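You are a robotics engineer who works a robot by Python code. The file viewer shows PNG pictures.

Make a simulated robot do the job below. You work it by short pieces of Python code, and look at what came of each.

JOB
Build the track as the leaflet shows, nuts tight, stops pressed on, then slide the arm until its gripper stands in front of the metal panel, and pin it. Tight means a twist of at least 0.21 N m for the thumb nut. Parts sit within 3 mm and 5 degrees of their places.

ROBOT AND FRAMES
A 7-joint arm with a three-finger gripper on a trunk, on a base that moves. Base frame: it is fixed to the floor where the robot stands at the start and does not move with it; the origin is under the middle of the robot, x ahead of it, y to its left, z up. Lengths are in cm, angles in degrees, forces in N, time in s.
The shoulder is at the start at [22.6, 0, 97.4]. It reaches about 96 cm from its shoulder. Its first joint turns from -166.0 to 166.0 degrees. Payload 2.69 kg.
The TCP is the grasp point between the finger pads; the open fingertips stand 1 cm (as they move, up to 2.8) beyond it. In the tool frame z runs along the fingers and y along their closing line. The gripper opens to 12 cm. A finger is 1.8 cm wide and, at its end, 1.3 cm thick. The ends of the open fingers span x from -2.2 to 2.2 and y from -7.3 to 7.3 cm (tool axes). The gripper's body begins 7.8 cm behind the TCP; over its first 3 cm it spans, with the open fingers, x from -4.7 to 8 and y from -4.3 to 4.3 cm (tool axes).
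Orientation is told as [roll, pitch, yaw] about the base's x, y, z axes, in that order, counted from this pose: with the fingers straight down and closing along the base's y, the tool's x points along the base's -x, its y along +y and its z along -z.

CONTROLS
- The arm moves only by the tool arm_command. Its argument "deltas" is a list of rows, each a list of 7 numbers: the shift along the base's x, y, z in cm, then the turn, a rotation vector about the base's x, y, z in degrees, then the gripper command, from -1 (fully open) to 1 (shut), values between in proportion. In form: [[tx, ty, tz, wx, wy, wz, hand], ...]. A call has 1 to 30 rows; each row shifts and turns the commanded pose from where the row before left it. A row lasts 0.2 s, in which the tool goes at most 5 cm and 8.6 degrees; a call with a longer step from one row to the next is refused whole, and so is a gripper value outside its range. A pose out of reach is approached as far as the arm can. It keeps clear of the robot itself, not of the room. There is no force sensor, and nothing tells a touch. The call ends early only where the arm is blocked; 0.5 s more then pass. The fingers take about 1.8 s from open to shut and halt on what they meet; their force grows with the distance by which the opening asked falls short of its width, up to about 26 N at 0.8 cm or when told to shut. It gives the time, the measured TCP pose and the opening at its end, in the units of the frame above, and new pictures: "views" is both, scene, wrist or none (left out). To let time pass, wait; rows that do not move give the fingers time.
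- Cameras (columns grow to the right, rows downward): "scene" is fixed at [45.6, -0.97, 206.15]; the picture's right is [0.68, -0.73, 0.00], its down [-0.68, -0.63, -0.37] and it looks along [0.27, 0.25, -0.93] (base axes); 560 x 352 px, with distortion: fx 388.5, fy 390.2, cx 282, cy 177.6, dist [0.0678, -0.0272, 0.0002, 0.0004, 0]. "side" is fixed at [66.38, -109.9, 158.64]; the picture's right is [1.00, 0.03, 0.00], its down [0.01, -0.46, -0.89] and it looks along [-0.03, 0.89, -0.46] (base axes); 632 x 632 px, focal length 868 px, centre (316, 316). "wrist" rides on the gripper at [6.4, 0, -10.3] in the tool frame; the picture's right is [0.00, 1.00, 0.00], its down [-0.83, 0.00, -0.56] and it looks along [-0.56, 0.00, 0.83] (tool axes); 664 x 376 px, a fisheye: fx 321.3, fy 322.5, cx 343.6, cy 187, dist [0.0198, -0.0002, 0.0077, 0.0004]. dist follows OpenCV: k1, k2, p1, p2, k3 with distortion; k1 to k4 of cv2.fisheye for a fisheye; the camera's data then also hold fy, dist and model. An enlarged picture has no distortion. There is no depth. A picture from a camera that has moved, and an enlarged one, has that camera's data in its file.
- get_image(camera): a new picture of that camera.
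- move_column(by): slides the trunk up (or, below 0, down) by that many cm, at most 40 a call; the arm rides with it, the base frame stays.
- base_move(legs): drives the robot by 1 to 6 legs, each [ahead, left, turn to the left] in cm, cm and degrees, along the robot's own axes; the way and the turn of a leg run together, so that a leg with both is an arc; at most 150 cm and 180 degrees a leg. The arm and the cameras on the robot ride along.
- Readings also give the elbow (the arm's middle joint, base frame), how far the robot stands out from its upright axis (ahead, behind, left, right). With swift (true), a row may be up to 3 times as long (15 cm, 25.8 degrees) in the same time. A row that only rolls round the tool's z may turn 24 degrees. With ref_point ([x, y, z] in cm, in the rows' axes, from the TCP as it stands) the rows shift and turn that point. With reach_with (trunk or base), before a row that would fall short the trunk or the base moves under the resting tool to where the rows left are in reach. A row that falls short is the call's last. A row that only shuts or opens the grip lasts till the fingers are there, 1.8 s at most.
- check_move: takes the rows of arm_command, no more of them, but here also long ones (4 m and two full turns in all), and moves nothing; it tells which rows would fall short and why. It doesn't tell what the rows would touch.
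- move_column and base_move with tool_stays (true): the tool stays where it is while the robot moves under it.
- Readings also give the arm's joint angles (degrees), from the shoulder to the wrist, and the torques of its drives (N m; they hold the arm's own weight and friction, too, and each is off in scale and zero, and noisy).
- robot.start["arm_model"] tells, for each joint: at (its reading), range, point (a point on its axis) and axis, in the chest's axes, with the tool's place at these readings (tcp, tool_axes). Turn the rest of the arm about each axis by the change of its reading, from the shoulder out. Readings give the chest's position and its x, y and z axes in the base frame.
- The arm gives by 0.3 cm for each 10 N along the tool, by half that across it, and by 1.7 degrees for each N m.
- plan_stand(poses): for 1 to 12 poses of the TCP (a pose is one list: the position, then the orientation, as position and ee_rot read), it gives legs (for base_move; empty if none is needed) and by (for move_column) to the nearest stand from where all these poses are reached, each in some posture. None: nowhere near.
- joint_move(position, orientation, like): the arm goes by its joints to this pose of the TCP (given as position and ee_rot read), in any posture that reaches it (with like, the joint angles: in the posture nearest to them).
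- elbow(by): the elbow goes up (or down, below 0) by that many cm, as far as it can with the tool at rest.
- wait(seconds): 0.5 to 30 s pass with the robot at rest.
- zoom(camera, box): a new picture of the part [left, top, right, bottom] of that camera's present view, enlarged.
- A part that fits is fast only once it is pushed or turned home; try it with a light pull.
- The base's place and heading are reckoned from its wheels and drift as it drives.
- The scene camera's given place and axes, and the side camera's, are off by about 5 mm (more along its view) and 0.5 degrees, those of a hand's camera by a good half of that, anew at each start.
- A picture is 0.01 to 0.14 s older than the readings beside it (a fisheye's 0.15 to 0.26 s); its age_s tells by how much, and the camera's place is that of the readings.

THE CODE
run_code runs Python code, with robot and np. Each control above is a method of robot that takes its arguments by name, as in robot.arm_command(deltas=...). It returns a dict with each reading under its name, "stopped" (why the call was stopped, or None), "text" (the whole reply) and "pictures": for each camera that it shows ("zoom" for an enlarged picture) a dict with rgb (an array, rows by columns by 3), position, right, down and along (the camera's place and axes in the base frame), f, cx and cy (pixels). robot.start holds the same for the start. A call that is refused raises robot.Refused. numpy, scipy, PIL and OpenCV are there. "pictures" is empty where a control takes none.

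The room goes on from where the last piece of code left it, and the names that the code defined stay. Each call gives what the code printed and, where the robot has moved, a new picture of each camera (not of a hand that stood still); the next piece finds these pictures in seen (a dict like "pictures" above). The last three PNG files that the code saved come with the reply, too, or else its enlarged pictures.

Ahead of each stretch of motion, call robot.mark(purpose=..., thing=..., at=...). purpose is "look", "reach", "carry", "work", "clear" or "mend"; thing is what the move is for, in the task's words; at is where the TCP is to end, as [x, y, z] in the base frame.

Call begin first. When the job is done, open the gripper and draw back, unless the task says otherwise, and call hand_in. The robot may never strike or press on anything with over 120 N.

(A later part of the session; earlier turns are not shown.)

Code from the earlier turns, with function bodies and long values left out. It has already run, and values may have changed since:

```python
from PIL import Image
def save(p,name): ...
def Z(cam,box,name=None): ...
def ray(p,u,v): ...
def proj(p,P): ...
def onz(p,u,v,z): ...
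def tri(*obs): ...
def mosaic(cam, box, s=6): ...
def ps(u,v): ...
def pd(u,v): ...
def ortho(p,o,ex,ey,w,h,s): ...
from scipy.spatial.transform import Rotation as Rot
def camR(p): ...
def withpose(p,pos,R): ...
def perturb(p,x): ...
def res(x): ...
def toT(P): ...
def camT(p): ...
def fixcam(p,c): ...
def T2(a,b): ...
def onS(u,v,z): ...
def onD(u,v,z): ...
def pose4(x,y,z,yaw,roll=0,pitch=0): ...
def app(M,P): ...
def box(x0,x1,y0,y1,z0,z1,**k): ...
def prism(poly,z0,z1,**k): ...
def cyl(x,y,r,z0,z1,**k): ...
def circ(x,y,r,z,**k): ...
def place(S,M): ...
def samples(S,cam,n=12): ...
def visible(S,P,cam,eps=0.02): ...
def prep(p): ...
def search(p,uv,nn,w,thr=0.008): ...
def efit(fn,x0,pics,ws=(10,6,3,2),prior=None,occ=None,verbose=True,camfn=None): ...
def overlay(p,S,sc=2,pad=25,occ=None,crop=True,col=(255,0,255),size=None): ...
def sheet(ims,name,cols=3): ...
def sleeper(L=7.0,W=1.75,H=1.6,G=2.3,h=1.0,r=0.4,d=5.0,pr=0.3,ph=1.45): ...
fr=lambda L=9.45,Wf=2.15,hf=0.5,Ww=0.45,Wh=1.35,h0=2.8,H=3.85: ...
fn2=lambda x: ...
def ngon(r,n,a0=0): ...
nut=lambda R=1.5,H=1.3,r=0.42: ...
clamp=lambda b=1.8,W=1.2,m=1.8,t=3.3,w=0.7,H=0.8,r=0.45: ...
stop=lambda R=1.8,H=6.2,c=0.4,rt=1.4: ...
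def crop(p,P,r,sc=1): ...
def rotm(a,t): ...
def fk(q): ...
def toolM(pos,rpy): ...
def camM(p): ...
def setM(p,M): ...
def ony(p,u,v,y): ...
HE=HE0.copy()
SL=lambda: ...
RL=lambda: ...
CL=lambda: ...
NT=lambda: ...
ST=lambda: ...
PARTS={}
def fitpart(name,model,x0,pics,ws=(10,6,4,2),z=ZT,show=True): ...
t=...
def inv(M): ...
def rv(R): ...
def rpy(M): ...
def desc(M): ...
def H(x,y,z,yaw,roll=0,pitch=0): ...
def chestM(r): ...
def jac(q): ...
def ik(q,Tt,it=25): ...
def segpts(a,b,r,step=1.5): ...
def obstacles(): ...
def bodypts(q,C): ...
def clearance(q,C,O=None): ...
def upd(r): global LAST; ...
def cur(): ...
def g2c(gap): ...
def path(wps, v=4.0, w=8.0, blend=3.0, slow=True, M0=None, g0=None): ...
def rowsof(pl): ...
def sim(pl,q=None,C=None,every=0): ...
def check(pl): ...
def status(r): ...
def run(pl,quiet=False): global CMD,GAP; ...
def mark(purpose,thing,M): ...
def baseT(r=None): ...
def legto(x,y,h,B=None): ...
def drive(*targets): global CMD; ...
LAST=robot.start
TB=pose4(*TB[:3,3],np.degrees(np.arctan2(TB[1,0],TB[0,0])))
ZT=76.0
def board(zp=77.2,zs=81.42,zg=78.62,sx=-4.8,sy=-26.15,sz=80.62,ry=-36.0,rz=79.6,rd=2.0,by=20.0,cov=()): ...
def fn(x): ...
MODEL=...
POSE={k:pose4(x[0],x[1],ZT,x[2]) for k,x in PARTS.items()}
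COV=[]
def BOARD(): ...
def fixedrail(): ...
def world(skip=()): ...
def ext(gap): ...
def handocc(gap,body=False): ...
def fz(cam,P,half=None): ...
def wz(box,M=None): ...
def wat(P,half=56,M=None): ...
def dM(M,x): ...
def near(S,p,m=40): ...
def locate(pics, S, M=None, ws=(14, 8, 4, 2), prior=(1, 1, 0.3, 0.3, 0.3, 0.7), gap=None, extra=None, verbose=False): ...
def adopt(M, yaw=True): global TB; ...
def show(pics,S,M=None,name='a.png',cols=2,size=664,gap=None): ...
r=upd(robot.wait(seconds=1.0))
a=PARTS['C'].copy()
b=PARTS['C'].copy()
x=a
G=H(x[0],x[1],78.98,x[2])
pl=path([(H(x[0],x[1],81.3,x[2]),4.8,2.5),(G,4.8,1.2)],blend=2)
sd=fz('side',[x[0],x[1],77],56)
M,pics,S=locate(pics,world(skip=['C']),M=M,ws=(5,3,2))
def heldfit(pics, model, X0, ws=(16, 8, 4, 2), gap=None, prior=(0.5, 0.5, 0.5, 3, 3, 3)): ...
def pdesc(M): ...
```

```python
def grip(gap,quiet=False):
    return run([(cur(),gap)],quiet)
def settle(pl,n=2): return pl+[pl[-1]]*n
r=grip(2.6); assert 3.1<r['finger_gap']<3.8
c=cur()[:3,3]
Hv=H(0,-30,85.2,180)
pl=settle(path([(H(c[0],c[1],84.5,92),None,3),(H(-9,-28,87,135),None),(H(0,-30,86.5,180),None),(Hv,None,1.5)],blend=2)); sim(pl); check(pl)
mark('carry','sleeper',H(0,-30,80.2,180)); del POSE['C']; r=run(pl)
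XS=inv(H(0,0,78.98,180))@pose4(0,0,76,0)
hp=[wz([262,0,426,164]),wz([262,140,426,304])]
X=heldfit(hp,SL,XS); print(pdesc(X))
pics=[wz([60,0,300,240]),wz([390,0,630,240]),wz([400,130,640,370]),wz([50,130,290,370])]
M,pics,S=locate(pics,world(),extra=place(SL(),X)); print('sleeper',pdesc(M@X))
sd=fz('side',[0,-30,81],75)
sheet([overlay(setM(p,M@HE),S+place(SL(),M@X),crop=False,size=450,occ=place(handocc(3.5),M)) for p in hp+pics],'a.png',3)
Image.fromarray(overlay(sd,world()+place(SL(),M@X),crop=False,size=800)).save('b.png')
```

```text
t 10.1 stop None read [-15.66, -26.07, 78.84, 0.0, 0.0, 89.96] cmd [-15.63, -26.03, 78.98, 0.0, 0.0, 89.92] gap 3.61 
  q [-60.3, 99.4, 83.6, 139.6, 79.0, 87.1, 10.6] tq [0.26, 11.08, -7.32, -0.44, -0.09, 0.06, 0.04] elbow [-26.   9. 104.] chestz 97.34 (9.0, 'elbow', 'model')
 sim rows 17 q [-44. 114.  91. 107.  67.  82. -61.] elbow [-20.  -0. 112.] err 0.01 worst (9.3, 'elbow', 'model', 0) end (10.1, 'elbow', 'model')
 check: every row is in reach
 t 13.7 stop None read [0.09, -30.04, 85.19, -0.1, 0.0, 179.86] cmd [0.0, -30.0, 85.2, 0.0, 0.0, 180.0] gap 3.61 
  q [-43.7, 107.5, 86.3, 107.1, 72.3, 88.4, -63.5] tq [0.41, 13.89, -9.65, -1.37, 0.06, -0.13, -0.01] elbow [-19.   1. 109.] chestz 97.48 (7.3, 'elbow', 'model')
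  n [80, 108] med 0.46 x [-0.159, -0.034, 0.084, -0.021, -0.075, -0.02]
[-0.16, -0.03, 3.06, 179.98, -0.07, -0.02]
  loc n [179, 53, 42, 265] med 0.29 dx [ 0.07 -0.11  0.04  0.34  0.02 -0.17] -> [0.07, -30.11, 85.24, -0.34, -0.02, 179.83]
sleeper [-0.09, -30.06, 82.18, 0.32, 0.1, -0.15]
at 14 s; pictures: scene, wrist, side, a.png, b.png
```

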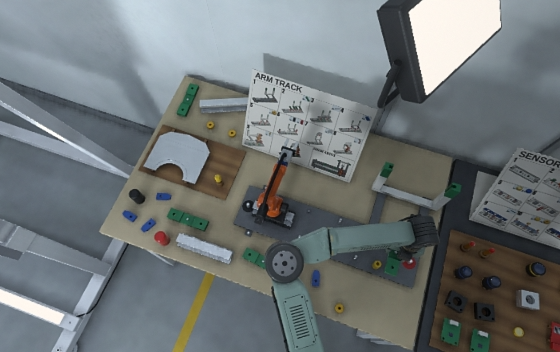

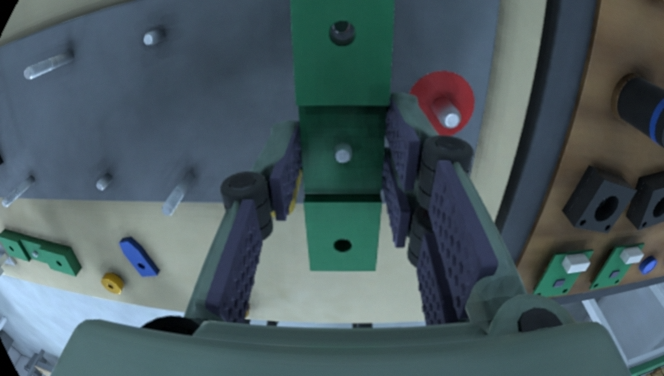

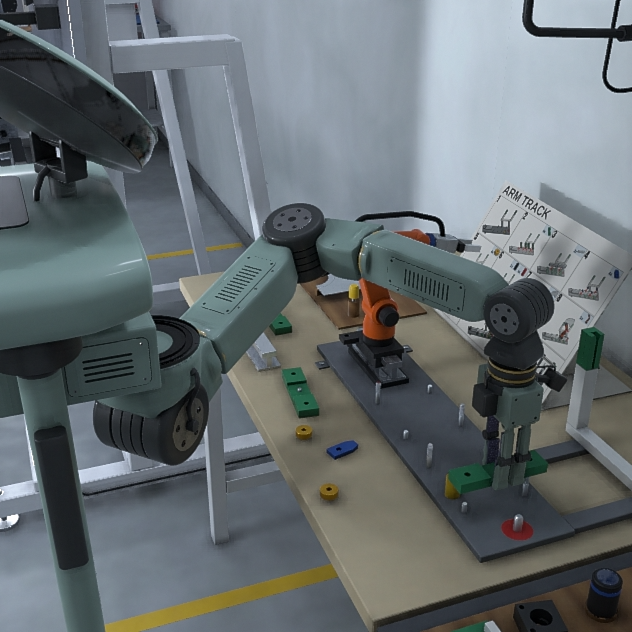

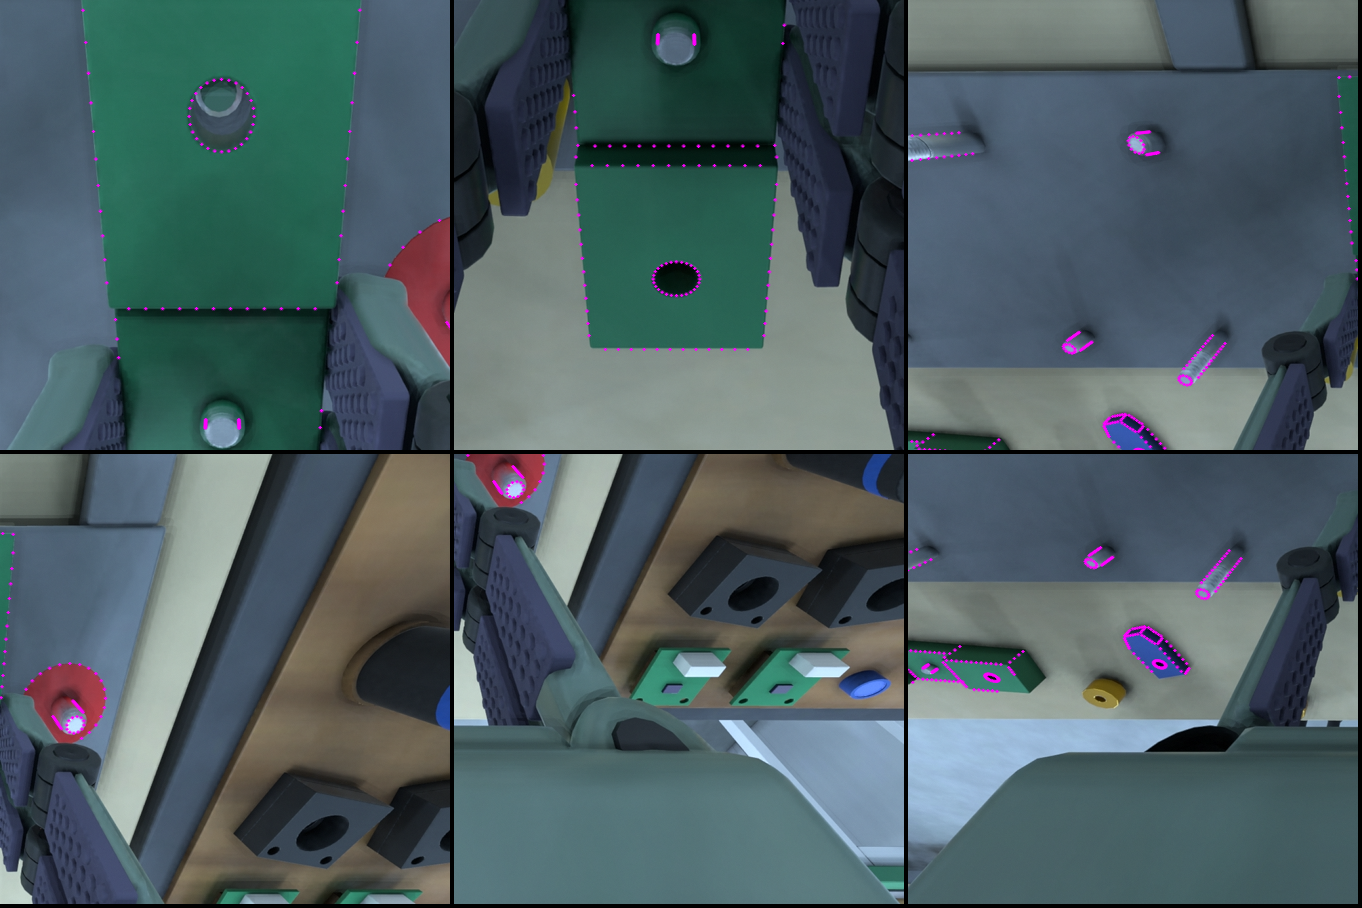

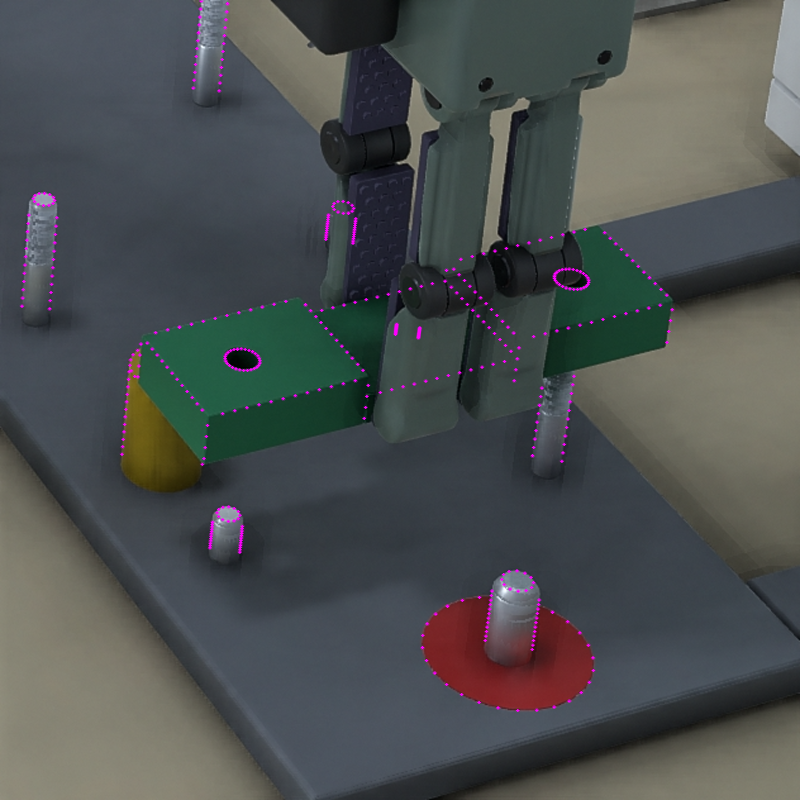

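```python
adopt(M,yaw=False)
def aim(M,X,target,tilt=False):
    # commanded pose that brings the held part (pose M@X now) to the target pose; position and yaw only unless tilt
    P=M@X; D=target@inv(P)
    if not tilt:
        a=rv(D[:3,:3])[2]; D=pose4(0,0,0,a); D[:3,3]=target[:3,3]-D[:3,:3]@P[:3,3]
    return D@cur()
def up(M,dz): N=M.copy(); N[2,3]+=dz; return N
print('stud top px',proj(setM(hp[0],M@HE),[5,-30,81.42])*450/664)
G=aim(M,X,pose4(0,-30,77.22,0)); print(desc(G))
pl=settle(path([(up(G,4.6),None,.4),(up(G,2.2),None,.7)],blend=1))
mark('carry','sleeper',G); run(pl)
hp=[wz([262,0,426,164]),wz([262,140,426,304])]
X2=heldfit(hp,SL,X); print(pdesc(X2))
sd=fz('side',[0,-30,80],75)
sheet([hp[0]['rgb'],overlay(sd,place(SL(),cur()@X2),crop=False,size=664)],'a.png',2)
```

```text
stud top px [217.72  91.37]
[0.16, -30.05, 80.28, 0.0, 0.0, -179.85]
 t 15.4 stop None read [0.23, -29.97, 82.52, 0.0, 0.0, -179.64] cmd [0.16, -30.05, 82.48, 0.0, 0.0, -179.85] gap 3.61 
  q [-43.6, 105.7, 89.0, 108.1, 74.8, 86.2, -64.5] tq [0.49, 14.65, -10.08, -1.51, 0.14, -0.1, -0.01] elbow [-19.   1. 108.] chestz 97.48 (6.6, 'elbow', 'model')
  n [81, 110] med 0.33 x [0.035, -0.001, -0.056, 0.061, 0.47, 0.002]
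[-0.12, -0.03, 3.01, -179.96, 0.39, -0.02]
at 15 s; pictures: scene, wrist, side, a.png
```

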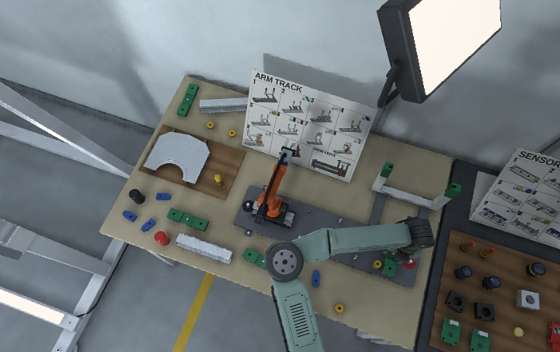

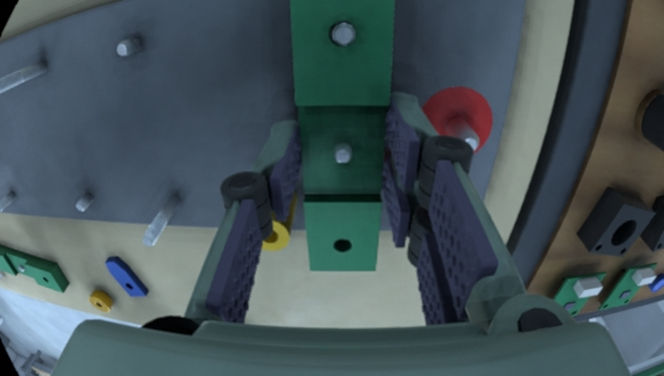

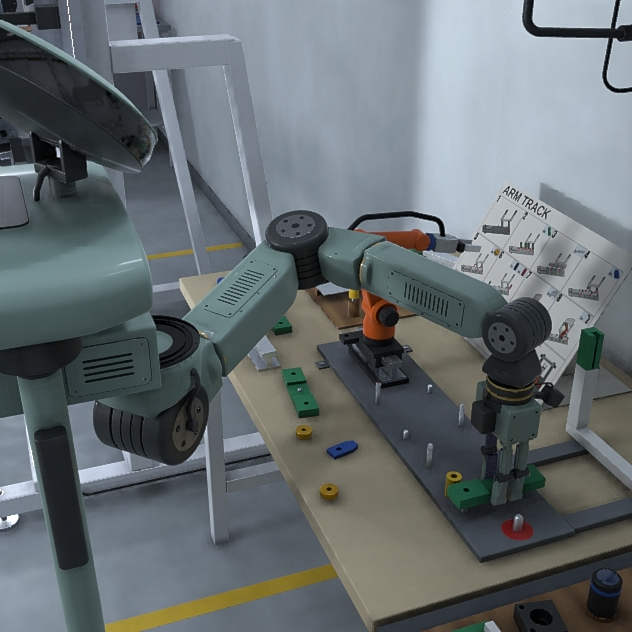

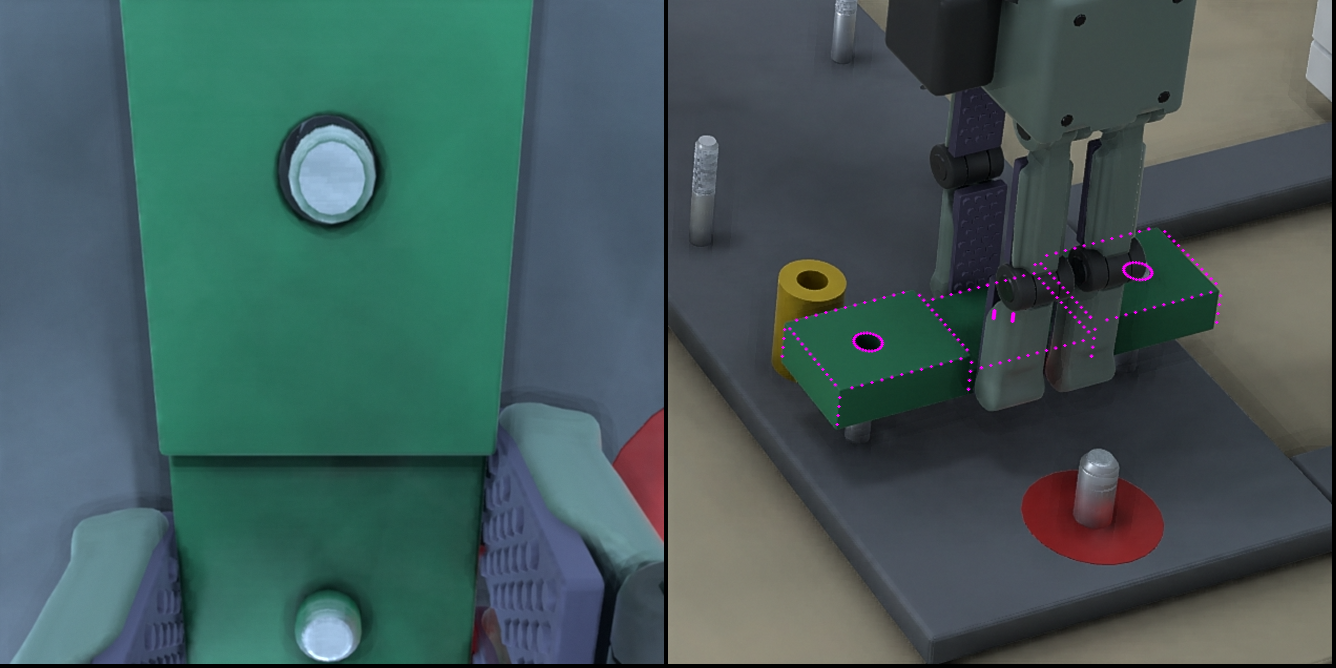

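```python
pl=settle(path([(G,None,.7)],blend=1),1); run(pl)
sd=fz('side',[0,-30,79],75)
fn=lambda x: place(SL(),pose4(x[0],x[1],x[2],x[3],0,x[4]))
occ=place(handocc(3.6),cur())
x=efit(fn,[0,-30,77.2,0,0],[sd],ws=(5,3,2),occ=occ,prior=[.2,.03,.2,1,1])
Image.fromarray(overlay(sd,place(SL(),pose4(0,-30,77.2,0)),crop=False,size=664,occ=occ)).save('a.png')
C=TB@chestM(LAST); print(C[:3,3])
xB=PARTS['B']
pl=path([(up(G,5),4.6),(H(-8,-15,86,130),4.8),(H(xB[0],xB[1]-4,85,xB[2]),4.8),(H(xB[0],xB[1],82,xB[2]),4.8),(H(xB[0],xB[1],79,xB[2]),4.8)]); q=sim(pl,every=4)
for y in(0,-11,-19):
    for yaw in (0,180): pl=path([(H(xB[0],xB[1]-1,84,xB[2]),4.8),(H(-10,y-3,86.5,90+(yaw-90)/2),4.8),(H(0,y,86,yaw),4.8),(H(0,y,80.3,yaw),4.8)],M0=H(xB[0],xB[1],79,xB[2])); print(y,yaw); sim(pl,q)
```

```text
t 16.6 stop None read [0.19, -29.99, 80.29, 0.0, 0.0, -179.64] cmd [0.16, -30.05, 80.28, 0.0, 0.0, -179.85] gap 3.61 
  q [-43.3, 104.3, 91.2, 108.8, 76.8, 84.4, -65.0] tq [0.8, 14.39, -9.84, -1.28, 0.1, -0.13, 0.03] elbow [-18.   1. 107.] chestz 97.48 (6.1, 'elbow', 'model')
  n [123] med 0.24 x [-0.009, -29.999, 77.238, 0.338, 0.045]
[-56.06 -20.67  97.69]
    0 [  0. -30.  81.] [-44. 105.  90. 109.  76.  85. -64.] (6.3, 'elbow', 'model')
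    4 [ -3. -24.  86.] [-56. 105.  82. 115.  73.  91. -40.] (8.3, 'fore', 'model')
    8 [ -8. -15.  86.] [-73. 100.  76. 124.  74.  96.  -2.] (9.1, 'fore', 'model')
    12 [-13.  -2.  85.] [-92.  92.  73. 125.  78. 103.  46.] (7.3, 'hand', 'model')
    16 [-16.   9.  80.] [-103.   85.   78.  119.   88.  103.   80.] (1.8, 'wrist', 'model')
 sim rows 18 q [-103.   84.   79.  120.   90.  102.   81.] elbow [-51.  15.  95.] err 0.01 worst (1.7, 'wrist', 'model', 17) end (1.7, 'wrist', 'model')
0 0
 sim rows 15 q [-74.  86.  78. 102.  91. 103. 153.] elbow [-33.  13.  96.] err 0.0 worst (-0.4, 'fore', 'model', 13) end (-0.1, 'fore', 'model')
0 180
 sim rows 17 q [-75.  95.  85. 102.  84.  93. -27.] elbow [-34.  13. 101.] err 0.0 worst (-0.3, 'fore', 'model', 16) end (-0.3, 'fore', 'model')
-11 0
 sim rows 16 q [-65.  86.  78. 109.  90. 102. 137.] elbow [-28.  11.  96.] err 0.0 worst (1.8, 'wrist', 'model', 0) end (4.4, 'fore', 'model')
-11 180
 sim rows 17 q [-67. 100.  88. 109.  80.  89. -42.] elbow [-29.  11. 104.] err 0.01 worst (1.8, 'wrist', 'model', 0) end (4.3, 'fore', 'model')
-19 0
 sim rows 18 q [-57.  87.  79. 111.  88. 101. 126.] elbow [-23.   8.  97.] err 0.0 worst (1.8, 'wrist', 'model', 0) end (5.3, 'fore', 'model')
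-19 180
 sim rows 18 q [-58. 103.  90. 111.  78.  86. -52.] elbow [-25.   7. 106.] err 0.01 worst (1.8, 'wrist', 'model', 0) end (5.6, 'fore', 'model')
at 17 s; pictures: scene, wrist, side, a.png
```

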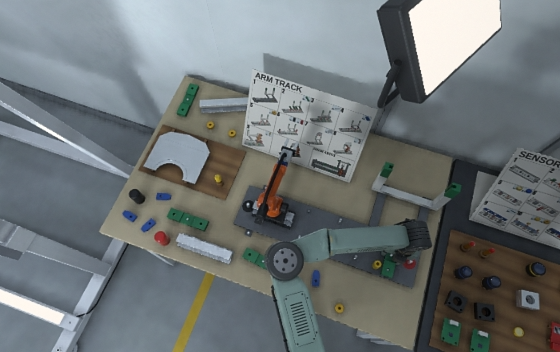

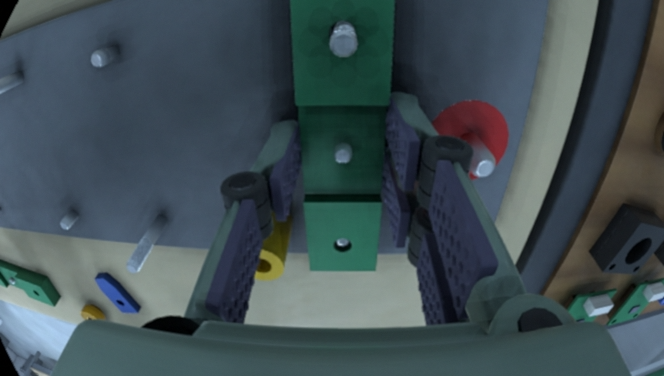

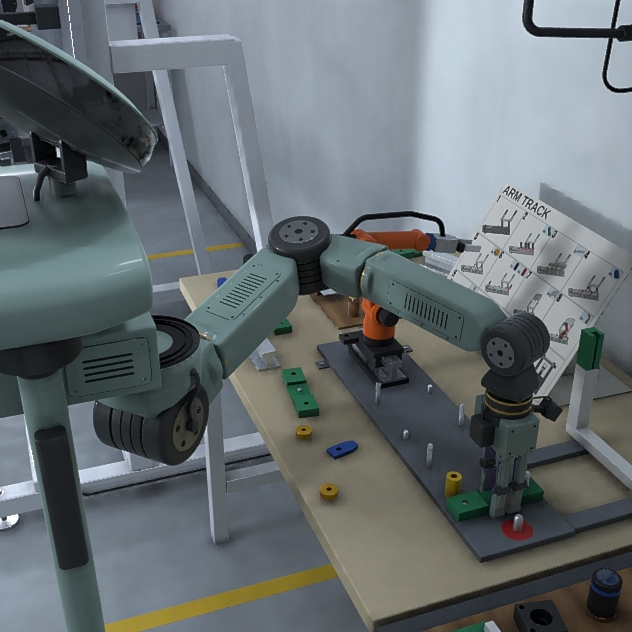

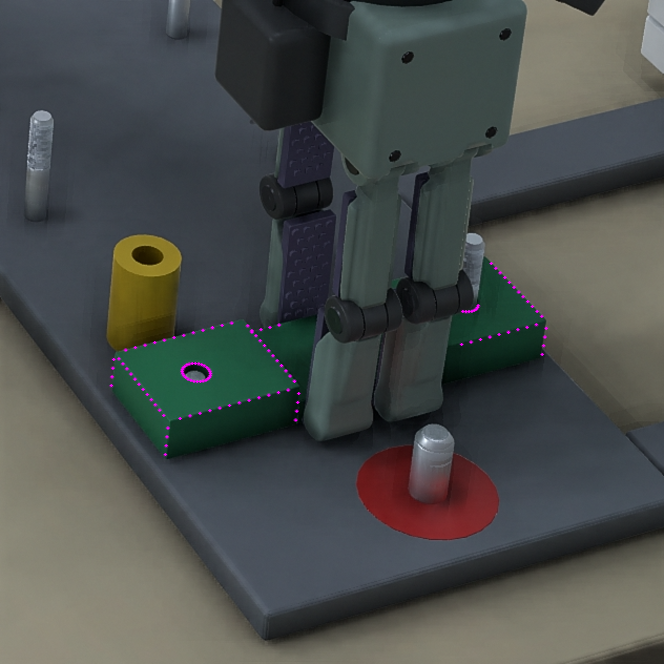

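```python
def stdpics(): return [wz([232,0,456,224]),wz([232,140,456,364]),wz([50,0,290,240]),wz([395,0,635,240]),wz([400,130,640,370]),wz([50,130,290,370])]
def refit(k,pics,ws=(8,5,3,2),M=None):
    P=POSE[k]; x0=[P[0,3],P[1,3],np.degrees(np.arctan2(P[1,0],P[0,0]))]; z=P[2,3]; occ=place(handocc(LAST['finger_gap']),cur() if M is None else M)
    print(k,end=''); x=efit(lambda x: place(MODEL[k](),pose4(x[0],x[1],z,x[2])),x0,pics,ws=ws,prior=[2,2,20],occ=occ); print('    moved',(x-x0).round(2))
    POSE[k]=pose4(x[0],x[1],z,x[2]); return x
def release(gap,thing,to):
    mark('clear',thing,to); return run([(cur(),gap)],quiet=True)
release(4.7,'sleeper',up(G,5)); POSE['C']=pose4(0,-30,77.2,0); COV.append(3)
xB=PARTS['B']; c=cur()
mark('reach','sleeper',[xB[0],xB[1],79])
pl=settle(path([(up(c,5.5),4.8,3),(H(-8,-17,86.5,135),4.8),(H(xB[0],xB[1]-4,83.5,xB[2]),4.8),(H(xB[0],xB[1],81.8,xB[2]),4.8,2)],blend=2)); sim(pl); check(pl); run(pl)
M,pics,S=locate(stdpics(),world(skip=['B']),ws=(12,6,3,2)); x=refit('B',pics[:2],M=M)
show(pics,world(),M,size=400,cols=3)
```

```text
sim rows 20 q [-102.   86.   76.  119.   86.  104.   80.] elbow [-50.  15.  96.] err 0.01 worst (2.0, 'wrist', 'model', 17) end (2.0, 'wrist', 'model')
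 check: every row is in reach
 t 21.5 stop None read [-16.16, 8.75, 81.64, 0.1, 0.2, 83.26] cmd [-16.02, 8.78, 81.8, 0.0, 0.0, 83.31] gap 4.74 
  q [-103.7, 92.5, 79.2, 118.7, 82.4, 98.4, 81.0] tq [0.04, 14.0, -9.62, 0.1, 0.09, 0.01, -0.02] elbow [-51.  15. 100.] chestz 97.3 (2.1, 'wrist', 'model')
  loc n [0, 35, 54, 4, 0, 12] med 0.29 dx [-0.08  0.02  0.01 -0.02  0.03 -0.06] -> [-16.1, 8.8, 81.81, 0.03, 0.03, 83.25]
B  n [187, 100] med 0.35 x [-15.975, 8.711, 83.478]
    moved [ 0.04 -0.07  0.17]
at 22 s; pictures: scene, wrist, side, a.png
```

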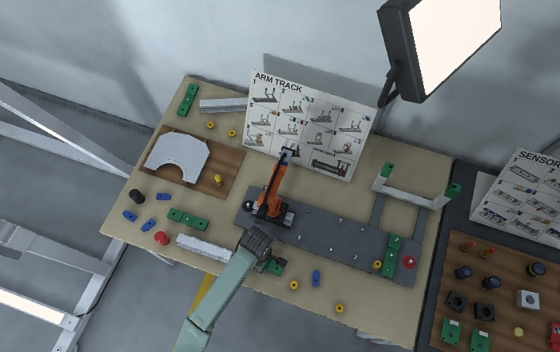

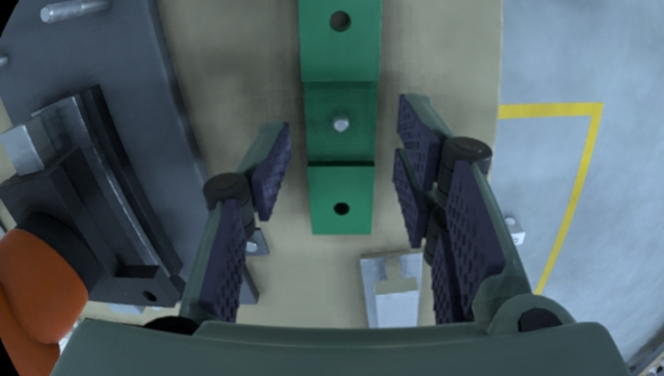

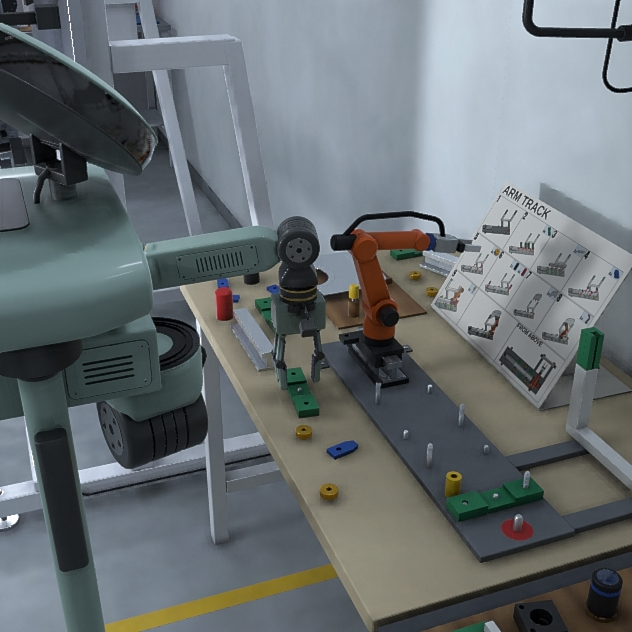

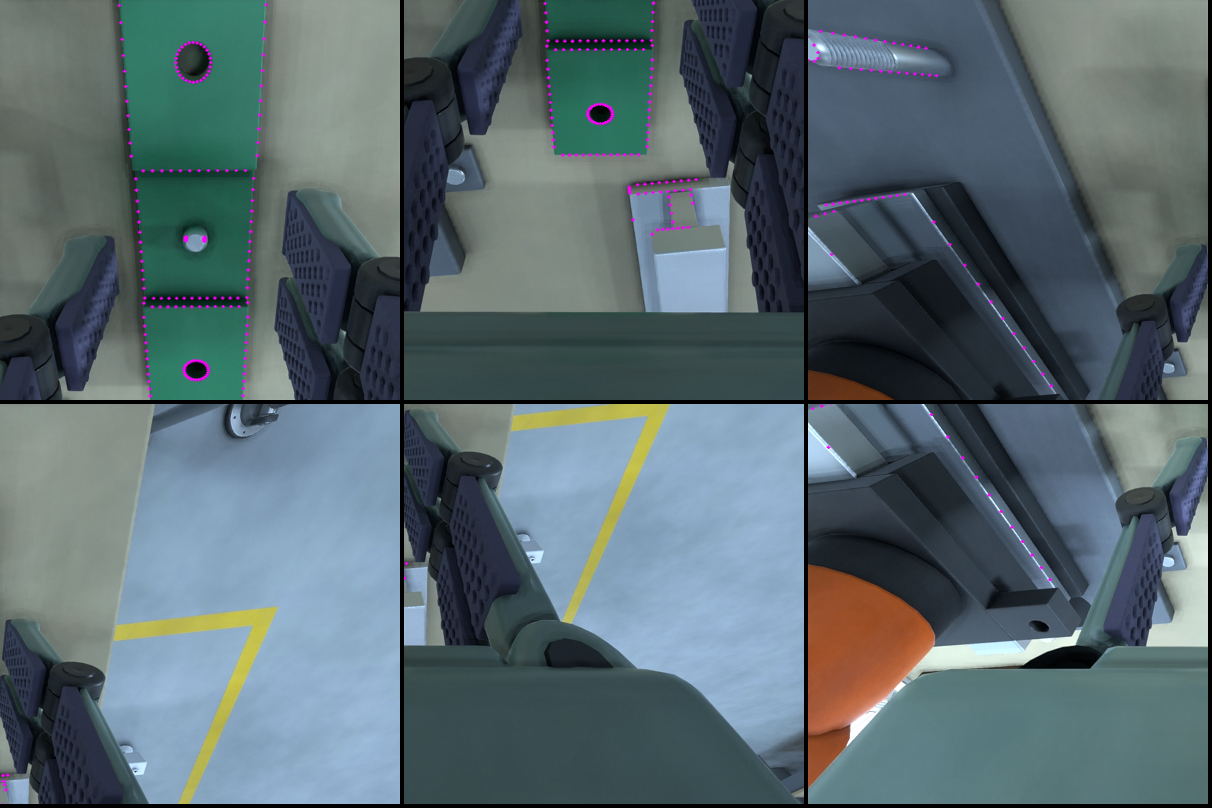

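```python
def measure(model,X0,S=None,hb=([262,0,426,164],[262,140,426,304]),name='a.png',ws=(16,8,4,2),prior=(.5,.5,.5,3,3,3),lws=(14,8,4,2)):
    hp=[wz(b) for b in hb]; X=heldfit(hp,model,X0,ws=ws,prior=prior); print('  held',pdesc(X))
    pics=[wz([60,0,300,240]),wz([390,0,630,240]),wz([400,130,640,370]),wz([50,130,290,370]),wz([232,100,456,324])]
    M,pics,S=locate(pics,world() if S is None else S,extra=place(model(),X),ws=lws); print('  part',pdesc(M@X))
    sd=fz('side',(M@X)[:3,3],60); occ=place(handocc(LAST['finger_gap']),M); SS=world()+place(model(),M@X)
    sheet([overlay(setM(p,M@HE),SS,crop=False,size=400,occ=occ) for p in hp[:1]+pics[:2]]+[overlay(sd,SS,crop=False,size=400,occ=occ)],name,4)
    return M,X,hp,sd
adopt(M,yaw=False)
G=H(x[0],x[1],79.0,x[2]); mark('reach','sleeper',G); run(path([(G,4.8,1.2)],blend=1),True)
r=grip(2.6,True); print(r['finger_gap']); assert 3.3<r['finger_gap']<3.8
del POSE['B']; Hv=H(0,-19,85.2,0)
pl=settle(path([(H(x[0],x[1]-.5,82.5,x[2]),None,3),(H(-14,0,85,70),None),(H(-4,-16,86.6,15),None),(H(0,-19,86.2,0),None),(Hv,None,1.5)],blend=2)); sim(pl); check(pl)
mark('carry','sleeper',up(Hv,-5)); run(pl)
M,X,hp,sd=measure(SL,XS)
```

```text
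3.62
 sim rows 16 q [-57.  96.  77. 109.  80. 100. 126.] elbow [-24.   7. 102.] err 0.0 worst (1.8, 'wrist', 'model', 0) end (4.9, 'fore', 'model')
 check: every row is in reach
 t 26.5 stop None read [0.1, -18.91, 85.01, 0.0, 0.1, -0.04] cmd [-0.0, -19.0, 85.2, 0.0, 0.0, -0.0] gap 3.62 
  q [-57.0, 97.4, 78.8, 108.9, 79.1, 98.1, 126.7] tq [-0.2, 15.47, -10.2, -0.31, -0.01, 0.02, -0.03] elbow [-24.   7. 103.] chestz 97.44 (5.1, 'fore', 'model')
  n [80, 116] med 0.45 x [-0.031, -0.018, 0.1, -0.482, 0.013, 0.055]
  held [-0.03, -0.02, 3.08, 179.52, 0.01, 0.05]
  loc n [379, 95, 50, 202, 0] med 0.36 dx [ 0.04 -0.03 -0.06 -0.15 -0.01 -0.05] -> [0.04, -19.03, 85.14, -0.15, -0.01, -0.05]
  part [0.07, -19.05, 82.06, -0.33, -0.0, 179.9]
at 27 s; pictures: scene, wrist, side, a.png
```

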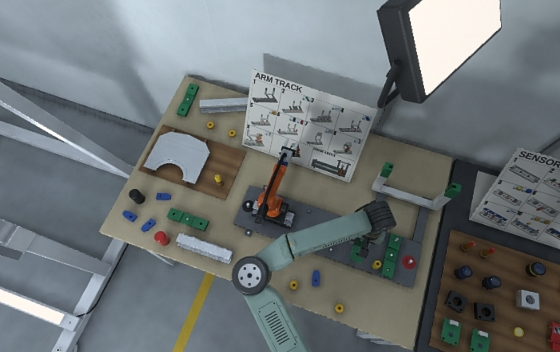

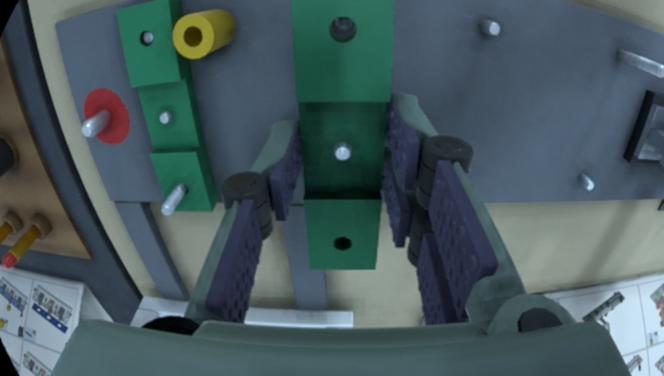

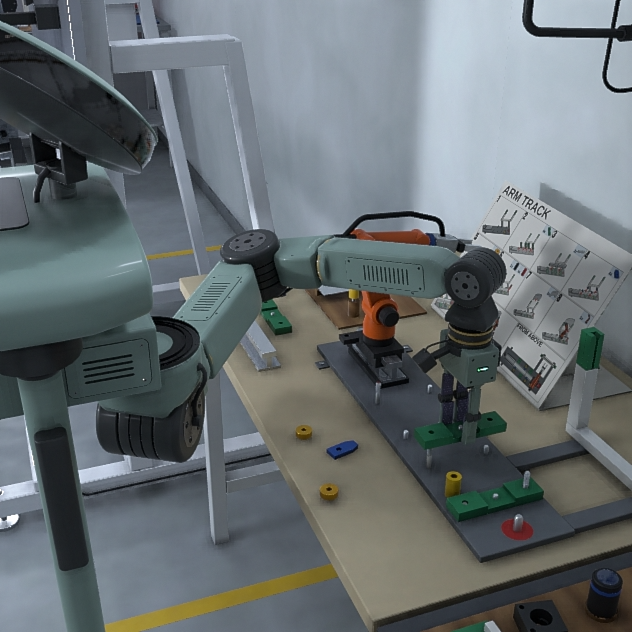

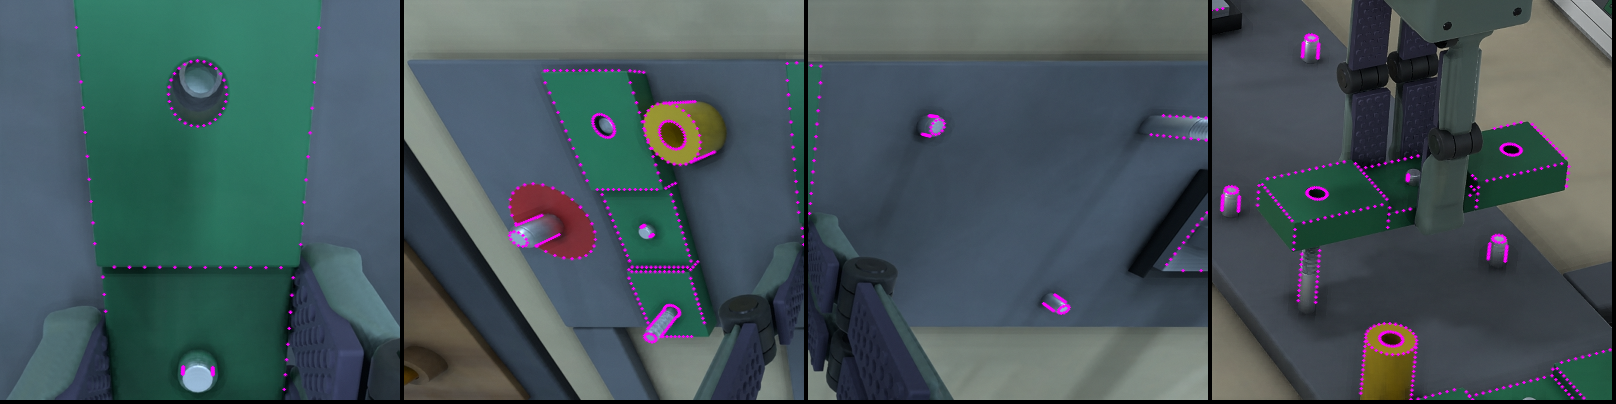

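```python
def seatcheck(model,T,gap,half=60,ws=(6,3,2)):
    sd=fz('side',T[:3,3]+[0,0,1],half); occ=place(handocc(gap),cur())+[dict(s,occ=1) for s in world()]
    x=efit(lambda x: place(model(),dM(T,np.r_[x[0],0,x[1],x[2],x[3],x[4]])),np.zeros(5),[sd],ws=ws,occ=occ,prior=[.3,.3,.5,2,2]); return x,sd
adopt(M,yaw=False); T=pose4(0,-19,77.2,180)
G=aim(M,X,up(T,.02)); mark('carry','sleeper',G)
run(settle(path([(up(G,4.5),None,.35),(G,None,.7)],blend=1),1))
e,sd=seatcheck(SL,T,3.6); Image.fromarray(overlay(sd,place(SL(),T),crop=False,size=400)).save('b.png'); assert abs(e[1])<.12 and abs(e[3])<.8
release(4.7,'sleeper',up(G,5)); POSE['B']=T; COV.append(2)
x=PARTS['A']; c=cur(); mark('reach','sleeper',[x[0],x[1],79])
pl=settle(path([(up(c,5.5),4.8,3),(H(-9,-10,86.5,30),4.8),(H(-19,8,86,70),4.8),(H(-17,22,86,89),4.8),(H(x[0],x[1]-1,85,x[2]),4.8),(H(x[0],x[1],81.8,x[2]),4.8,2)],blend=2)); sim(pl); t=check(pl); assert 'every row' in t; run(pl)
M,pics,S=locate(stdpics(),world(skip=['A']),ws=(12,6,3,2)); x=refit('A',pics[:2],M=M)
show(pics[:4],world(),M,size=400,cols=4)
```

```text
t 28.4 stop None read [0.02, -18.99, 80.27, -0.1, 0.1, 0.06] cmd [-0.03, -18.97, 80.3, 0.0, 0.0, 0.1] gap 3.62 
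  q [-57.7, 94.1, 83.4, 111.0, 83.7, 94.6, 126.2] tq [-1.24, 15.14, -9.81, 0.14, 0.1, 0.62, 0.06] elbow [-24.   8. 100.] chestz 97.44 (4.7, 'fore', 'model')
  n [168] med 0.29 x [-0.079, 0.191, -0.001, 0.327, 0.196]
Traceback (most recent call last):
  File "code36", line 8, in <module>
    e,sd=seatcheck(SL,T,3.6); Image.fromarray(overlay(sd,place(SL(),T),crop=False,size=400)).save('b.png'); assert abs(e[1])<.12 and abs(e[3])<.8
                                                                                                                   ^^^^^^^^^^^^^^^^^^^^^^^^^^^^^^
AssertionError
at 28 s; pictures: scene, wrist, side, b.png
```

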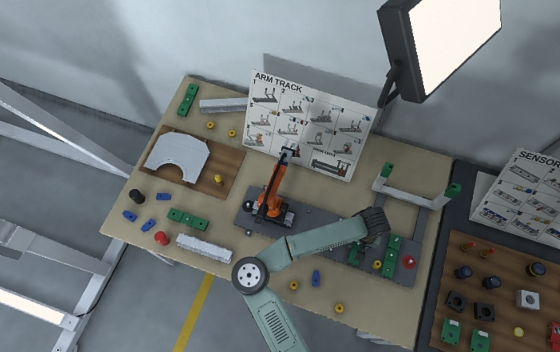

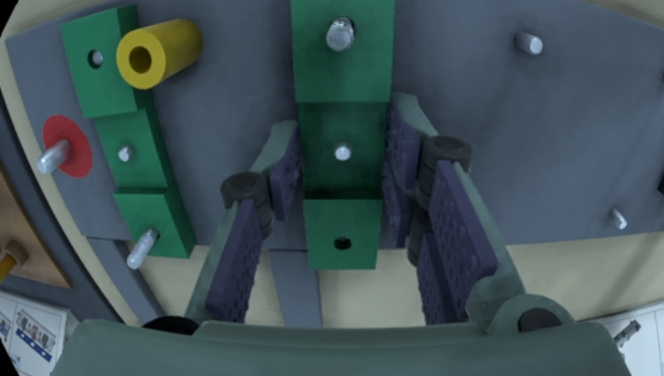

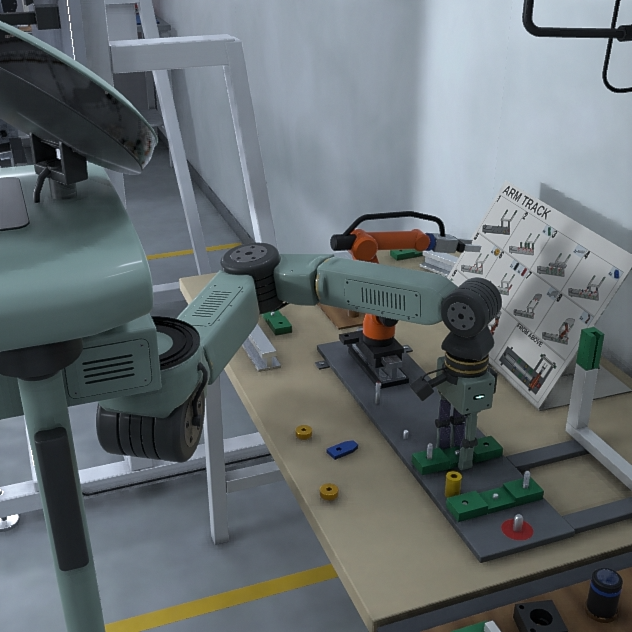

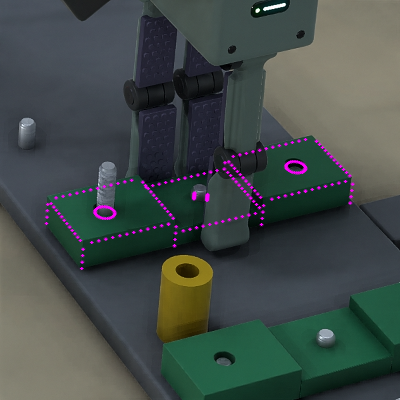

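```python
release(4.7,'sleeper',up(G,5)); POSE['B']=T; COV.append(2)
M,pics,S=locate(stdpics(),world(skip=['B']),ws=(12,6,3,2))
e,sd=seatcheck(SL,T,4.7); assert abs(e[1])<.12 and abs(e[3])<.8
x=PARTS['A']; c=cur(); mark('reach','sleeper',[x[0],x[1],79])
pl=settle(path([(up(c,5.5),4.8,3),(H(-9,-10,86.5,30),4.8),(H(-19,8,86,70),4.8),(H(-17,22,86,89),4.8),(H(x[0],x[1]-1,85,x[2]),4.8),(H(x[0],x[1],81.8,x[2]),4.8,2)],blend=2)); sim(pl); t=check(pl); assert 'every row' in t; run(pl)
M,pics,S=locate(stdpics(),world(skip=['A']),ws=(12,6,3,2)); x=refit('A',pics[:2],M=M)
show(pics[:4],world(),M,size=400,cols=4)
```

```text
loc n [36, 0, 341, 70, 31, 218] med 0.46 dx [-0.13  0.08  0.01 -0.33  0.09 -0.1 ] -> [-0.16, -18.9, 80.31, -0.33, 0.09, 0.0]
  n [162] med 0.27 x [-0.075, 0.042, 0.12, 0.121, 0.141]
 sim rows 24 q [-83.  95.  85.  47.  90.  97. 126.] elbow [-38.  15. 101.] err 0.0 worst (4.5, 'hand', 'model', 10) end (17.5, 'fore', 'model')
 check: every row is in reach
 t 34.1 stop None read [-11.41, 38.37, 81.76, 0.0, -0.1, 89.86] cmd [-11.29, 38.27, 81.8, 0.0, 0.0, 89.78] gap 4.78 
  q [-83.0, 96.2, 88.5, 47.2, 86.6, 95.4, 125.8] tq [-0.13, 22.9, -6.92, 0.37, 0.11, -0.11, -0.04] elbow [-38.  14. 102.] chestz 97.54 (17.4, 'fore', 'model')
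  loc n [12, 38, 3, 55, 28, 38] med 0.48 dx [ 0.04  0.1  -0.01 -0.14 -0.03  0.02] -> [-11.26, 38.36, 81.79, -0.03, 0.14, 89.8]
A  n [182, 100] med 0.28 x [-11.289, 38.256, 89.906]
    moved [ 0.01 -0.01  0.13]
at 34 s; pictures: scene, wrist, side, a.png
```

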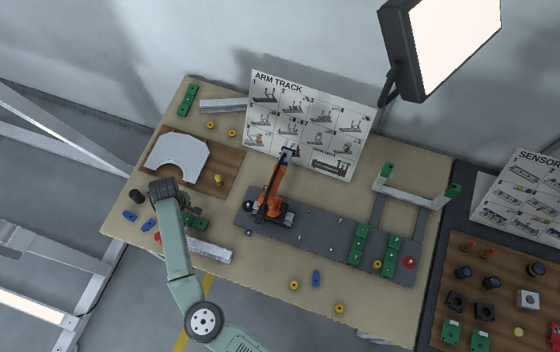

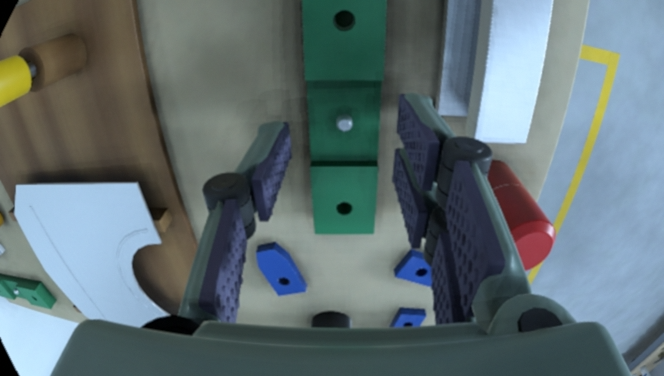

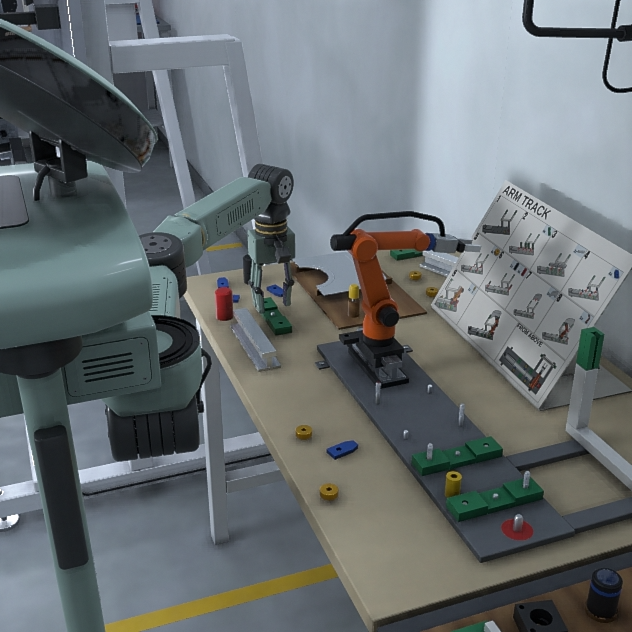

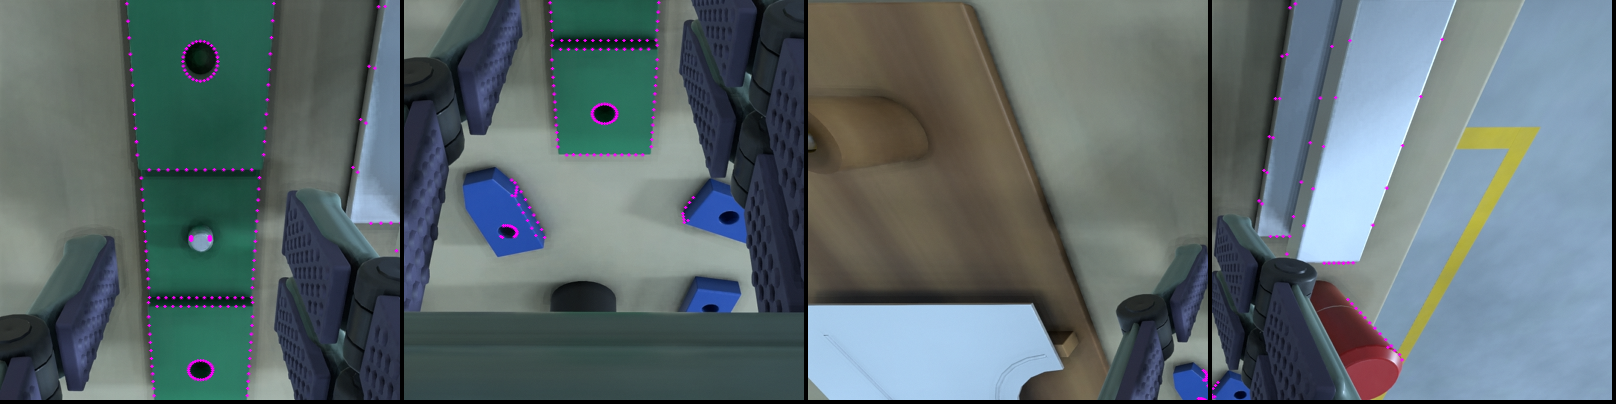

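```python
def handocc(gap,body=False):
    h=gap/2; e=ext(gap); S=[]
    for x0,x1,s in((-.95,.95,-1),(.35,2.25,1),(-2.25,-.35,1)):
        y=sorted([s*(h-.03),s*(h+1.4)]); S.append(box(x0,x1,*y,e-5,e+.05,occ=1))
        y=sorted([s*(h+.05),s*(h+2)]); S.append(box(x0-.25,x1+.25,*y,e-6.6,e-4.8,occ=1))
        y=sorted([s*min(h+.1,2.6),s*max(h+1.8,3.9)]); S.append(box(x0,x1,*y,-8,e-6,occ=1))
    S.append(box(-4.7,2.9,-4.4,4.4,-14,-8.9,occ=1)); return S
adopt(M,yaw=False)
G=H(x[0],x[1],79.0,x[2]); mark('reach','sleeper',G); run(path([(G,4.8,1.2)],blend=1),True)
r=grip(2.6,True); print(r['finger_gap']); assert 3.3<r['finger_gap']<3.8
del POSE['A']; Hv=H(0,-11,85.2,180)
pl=settle(path([(H(x[0],x[1]-.5,84.5,x[2]),None,3),(H(-17,22,86.5,90),None),(H(-19,6,86.5,105),None),(H(-6,-10,86.5,165),None),(H(0,-11,86.3,180),None),(Hv,None,1.5)],blend=2)); sim(pl); t=check(pl); assert 'every row' in t
mark('carry','sleeper',up(Hv,-5)); run(pl)
M,X,hp,sd=measure(SL,XS)
```

```text
3.58
 sim rows 24 q [-67. 118.  94. 108.  64.  79. -37.] elbow [-30.   8. 114.] err 0.0 worst (4.7, 'hand', 'model', 8) end (9.4, 'fore', 'model')
 check: every row is in reach
 t 40.8 stop None read [-0.12, -10.93, 85.28, -0.3, 0.1, -179.84] cmd [0.0, -11.0, 85.2, 0.0, 0.0, 180.0] gap 3.58 
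  q [-67.4, 108.8, 86.8, 107.4, 71.4, 87.5, -40.2] tq [-0.07, 14.54, -10.12, -2.07, -0.05, 0.01, 0.04] elbow [-30.  10. 109.] chestz 97.2 (6.8, 'fore', 'model')
  n [78, 111] med 0.42 x [0.049, -0.021, 0.094, -0.494, -0.031, -0.075]
  held [0.05, -0.02, 3.07, 179.51, -0.03, -0.07]
  loc n [111, 435, 292, 183, 87] med 0.45 dx [-0.06 -0.05  0.1   0.5  -0.19 -0.01] -> [-0.06, -11.05, 85.3, -0.5, 0.19, 179.99]
  part [0.0, -11.0, 82.22, 0.01, -0.16, 0.07]
at 41 s; pictures: scene, wrist, side, a.png
```

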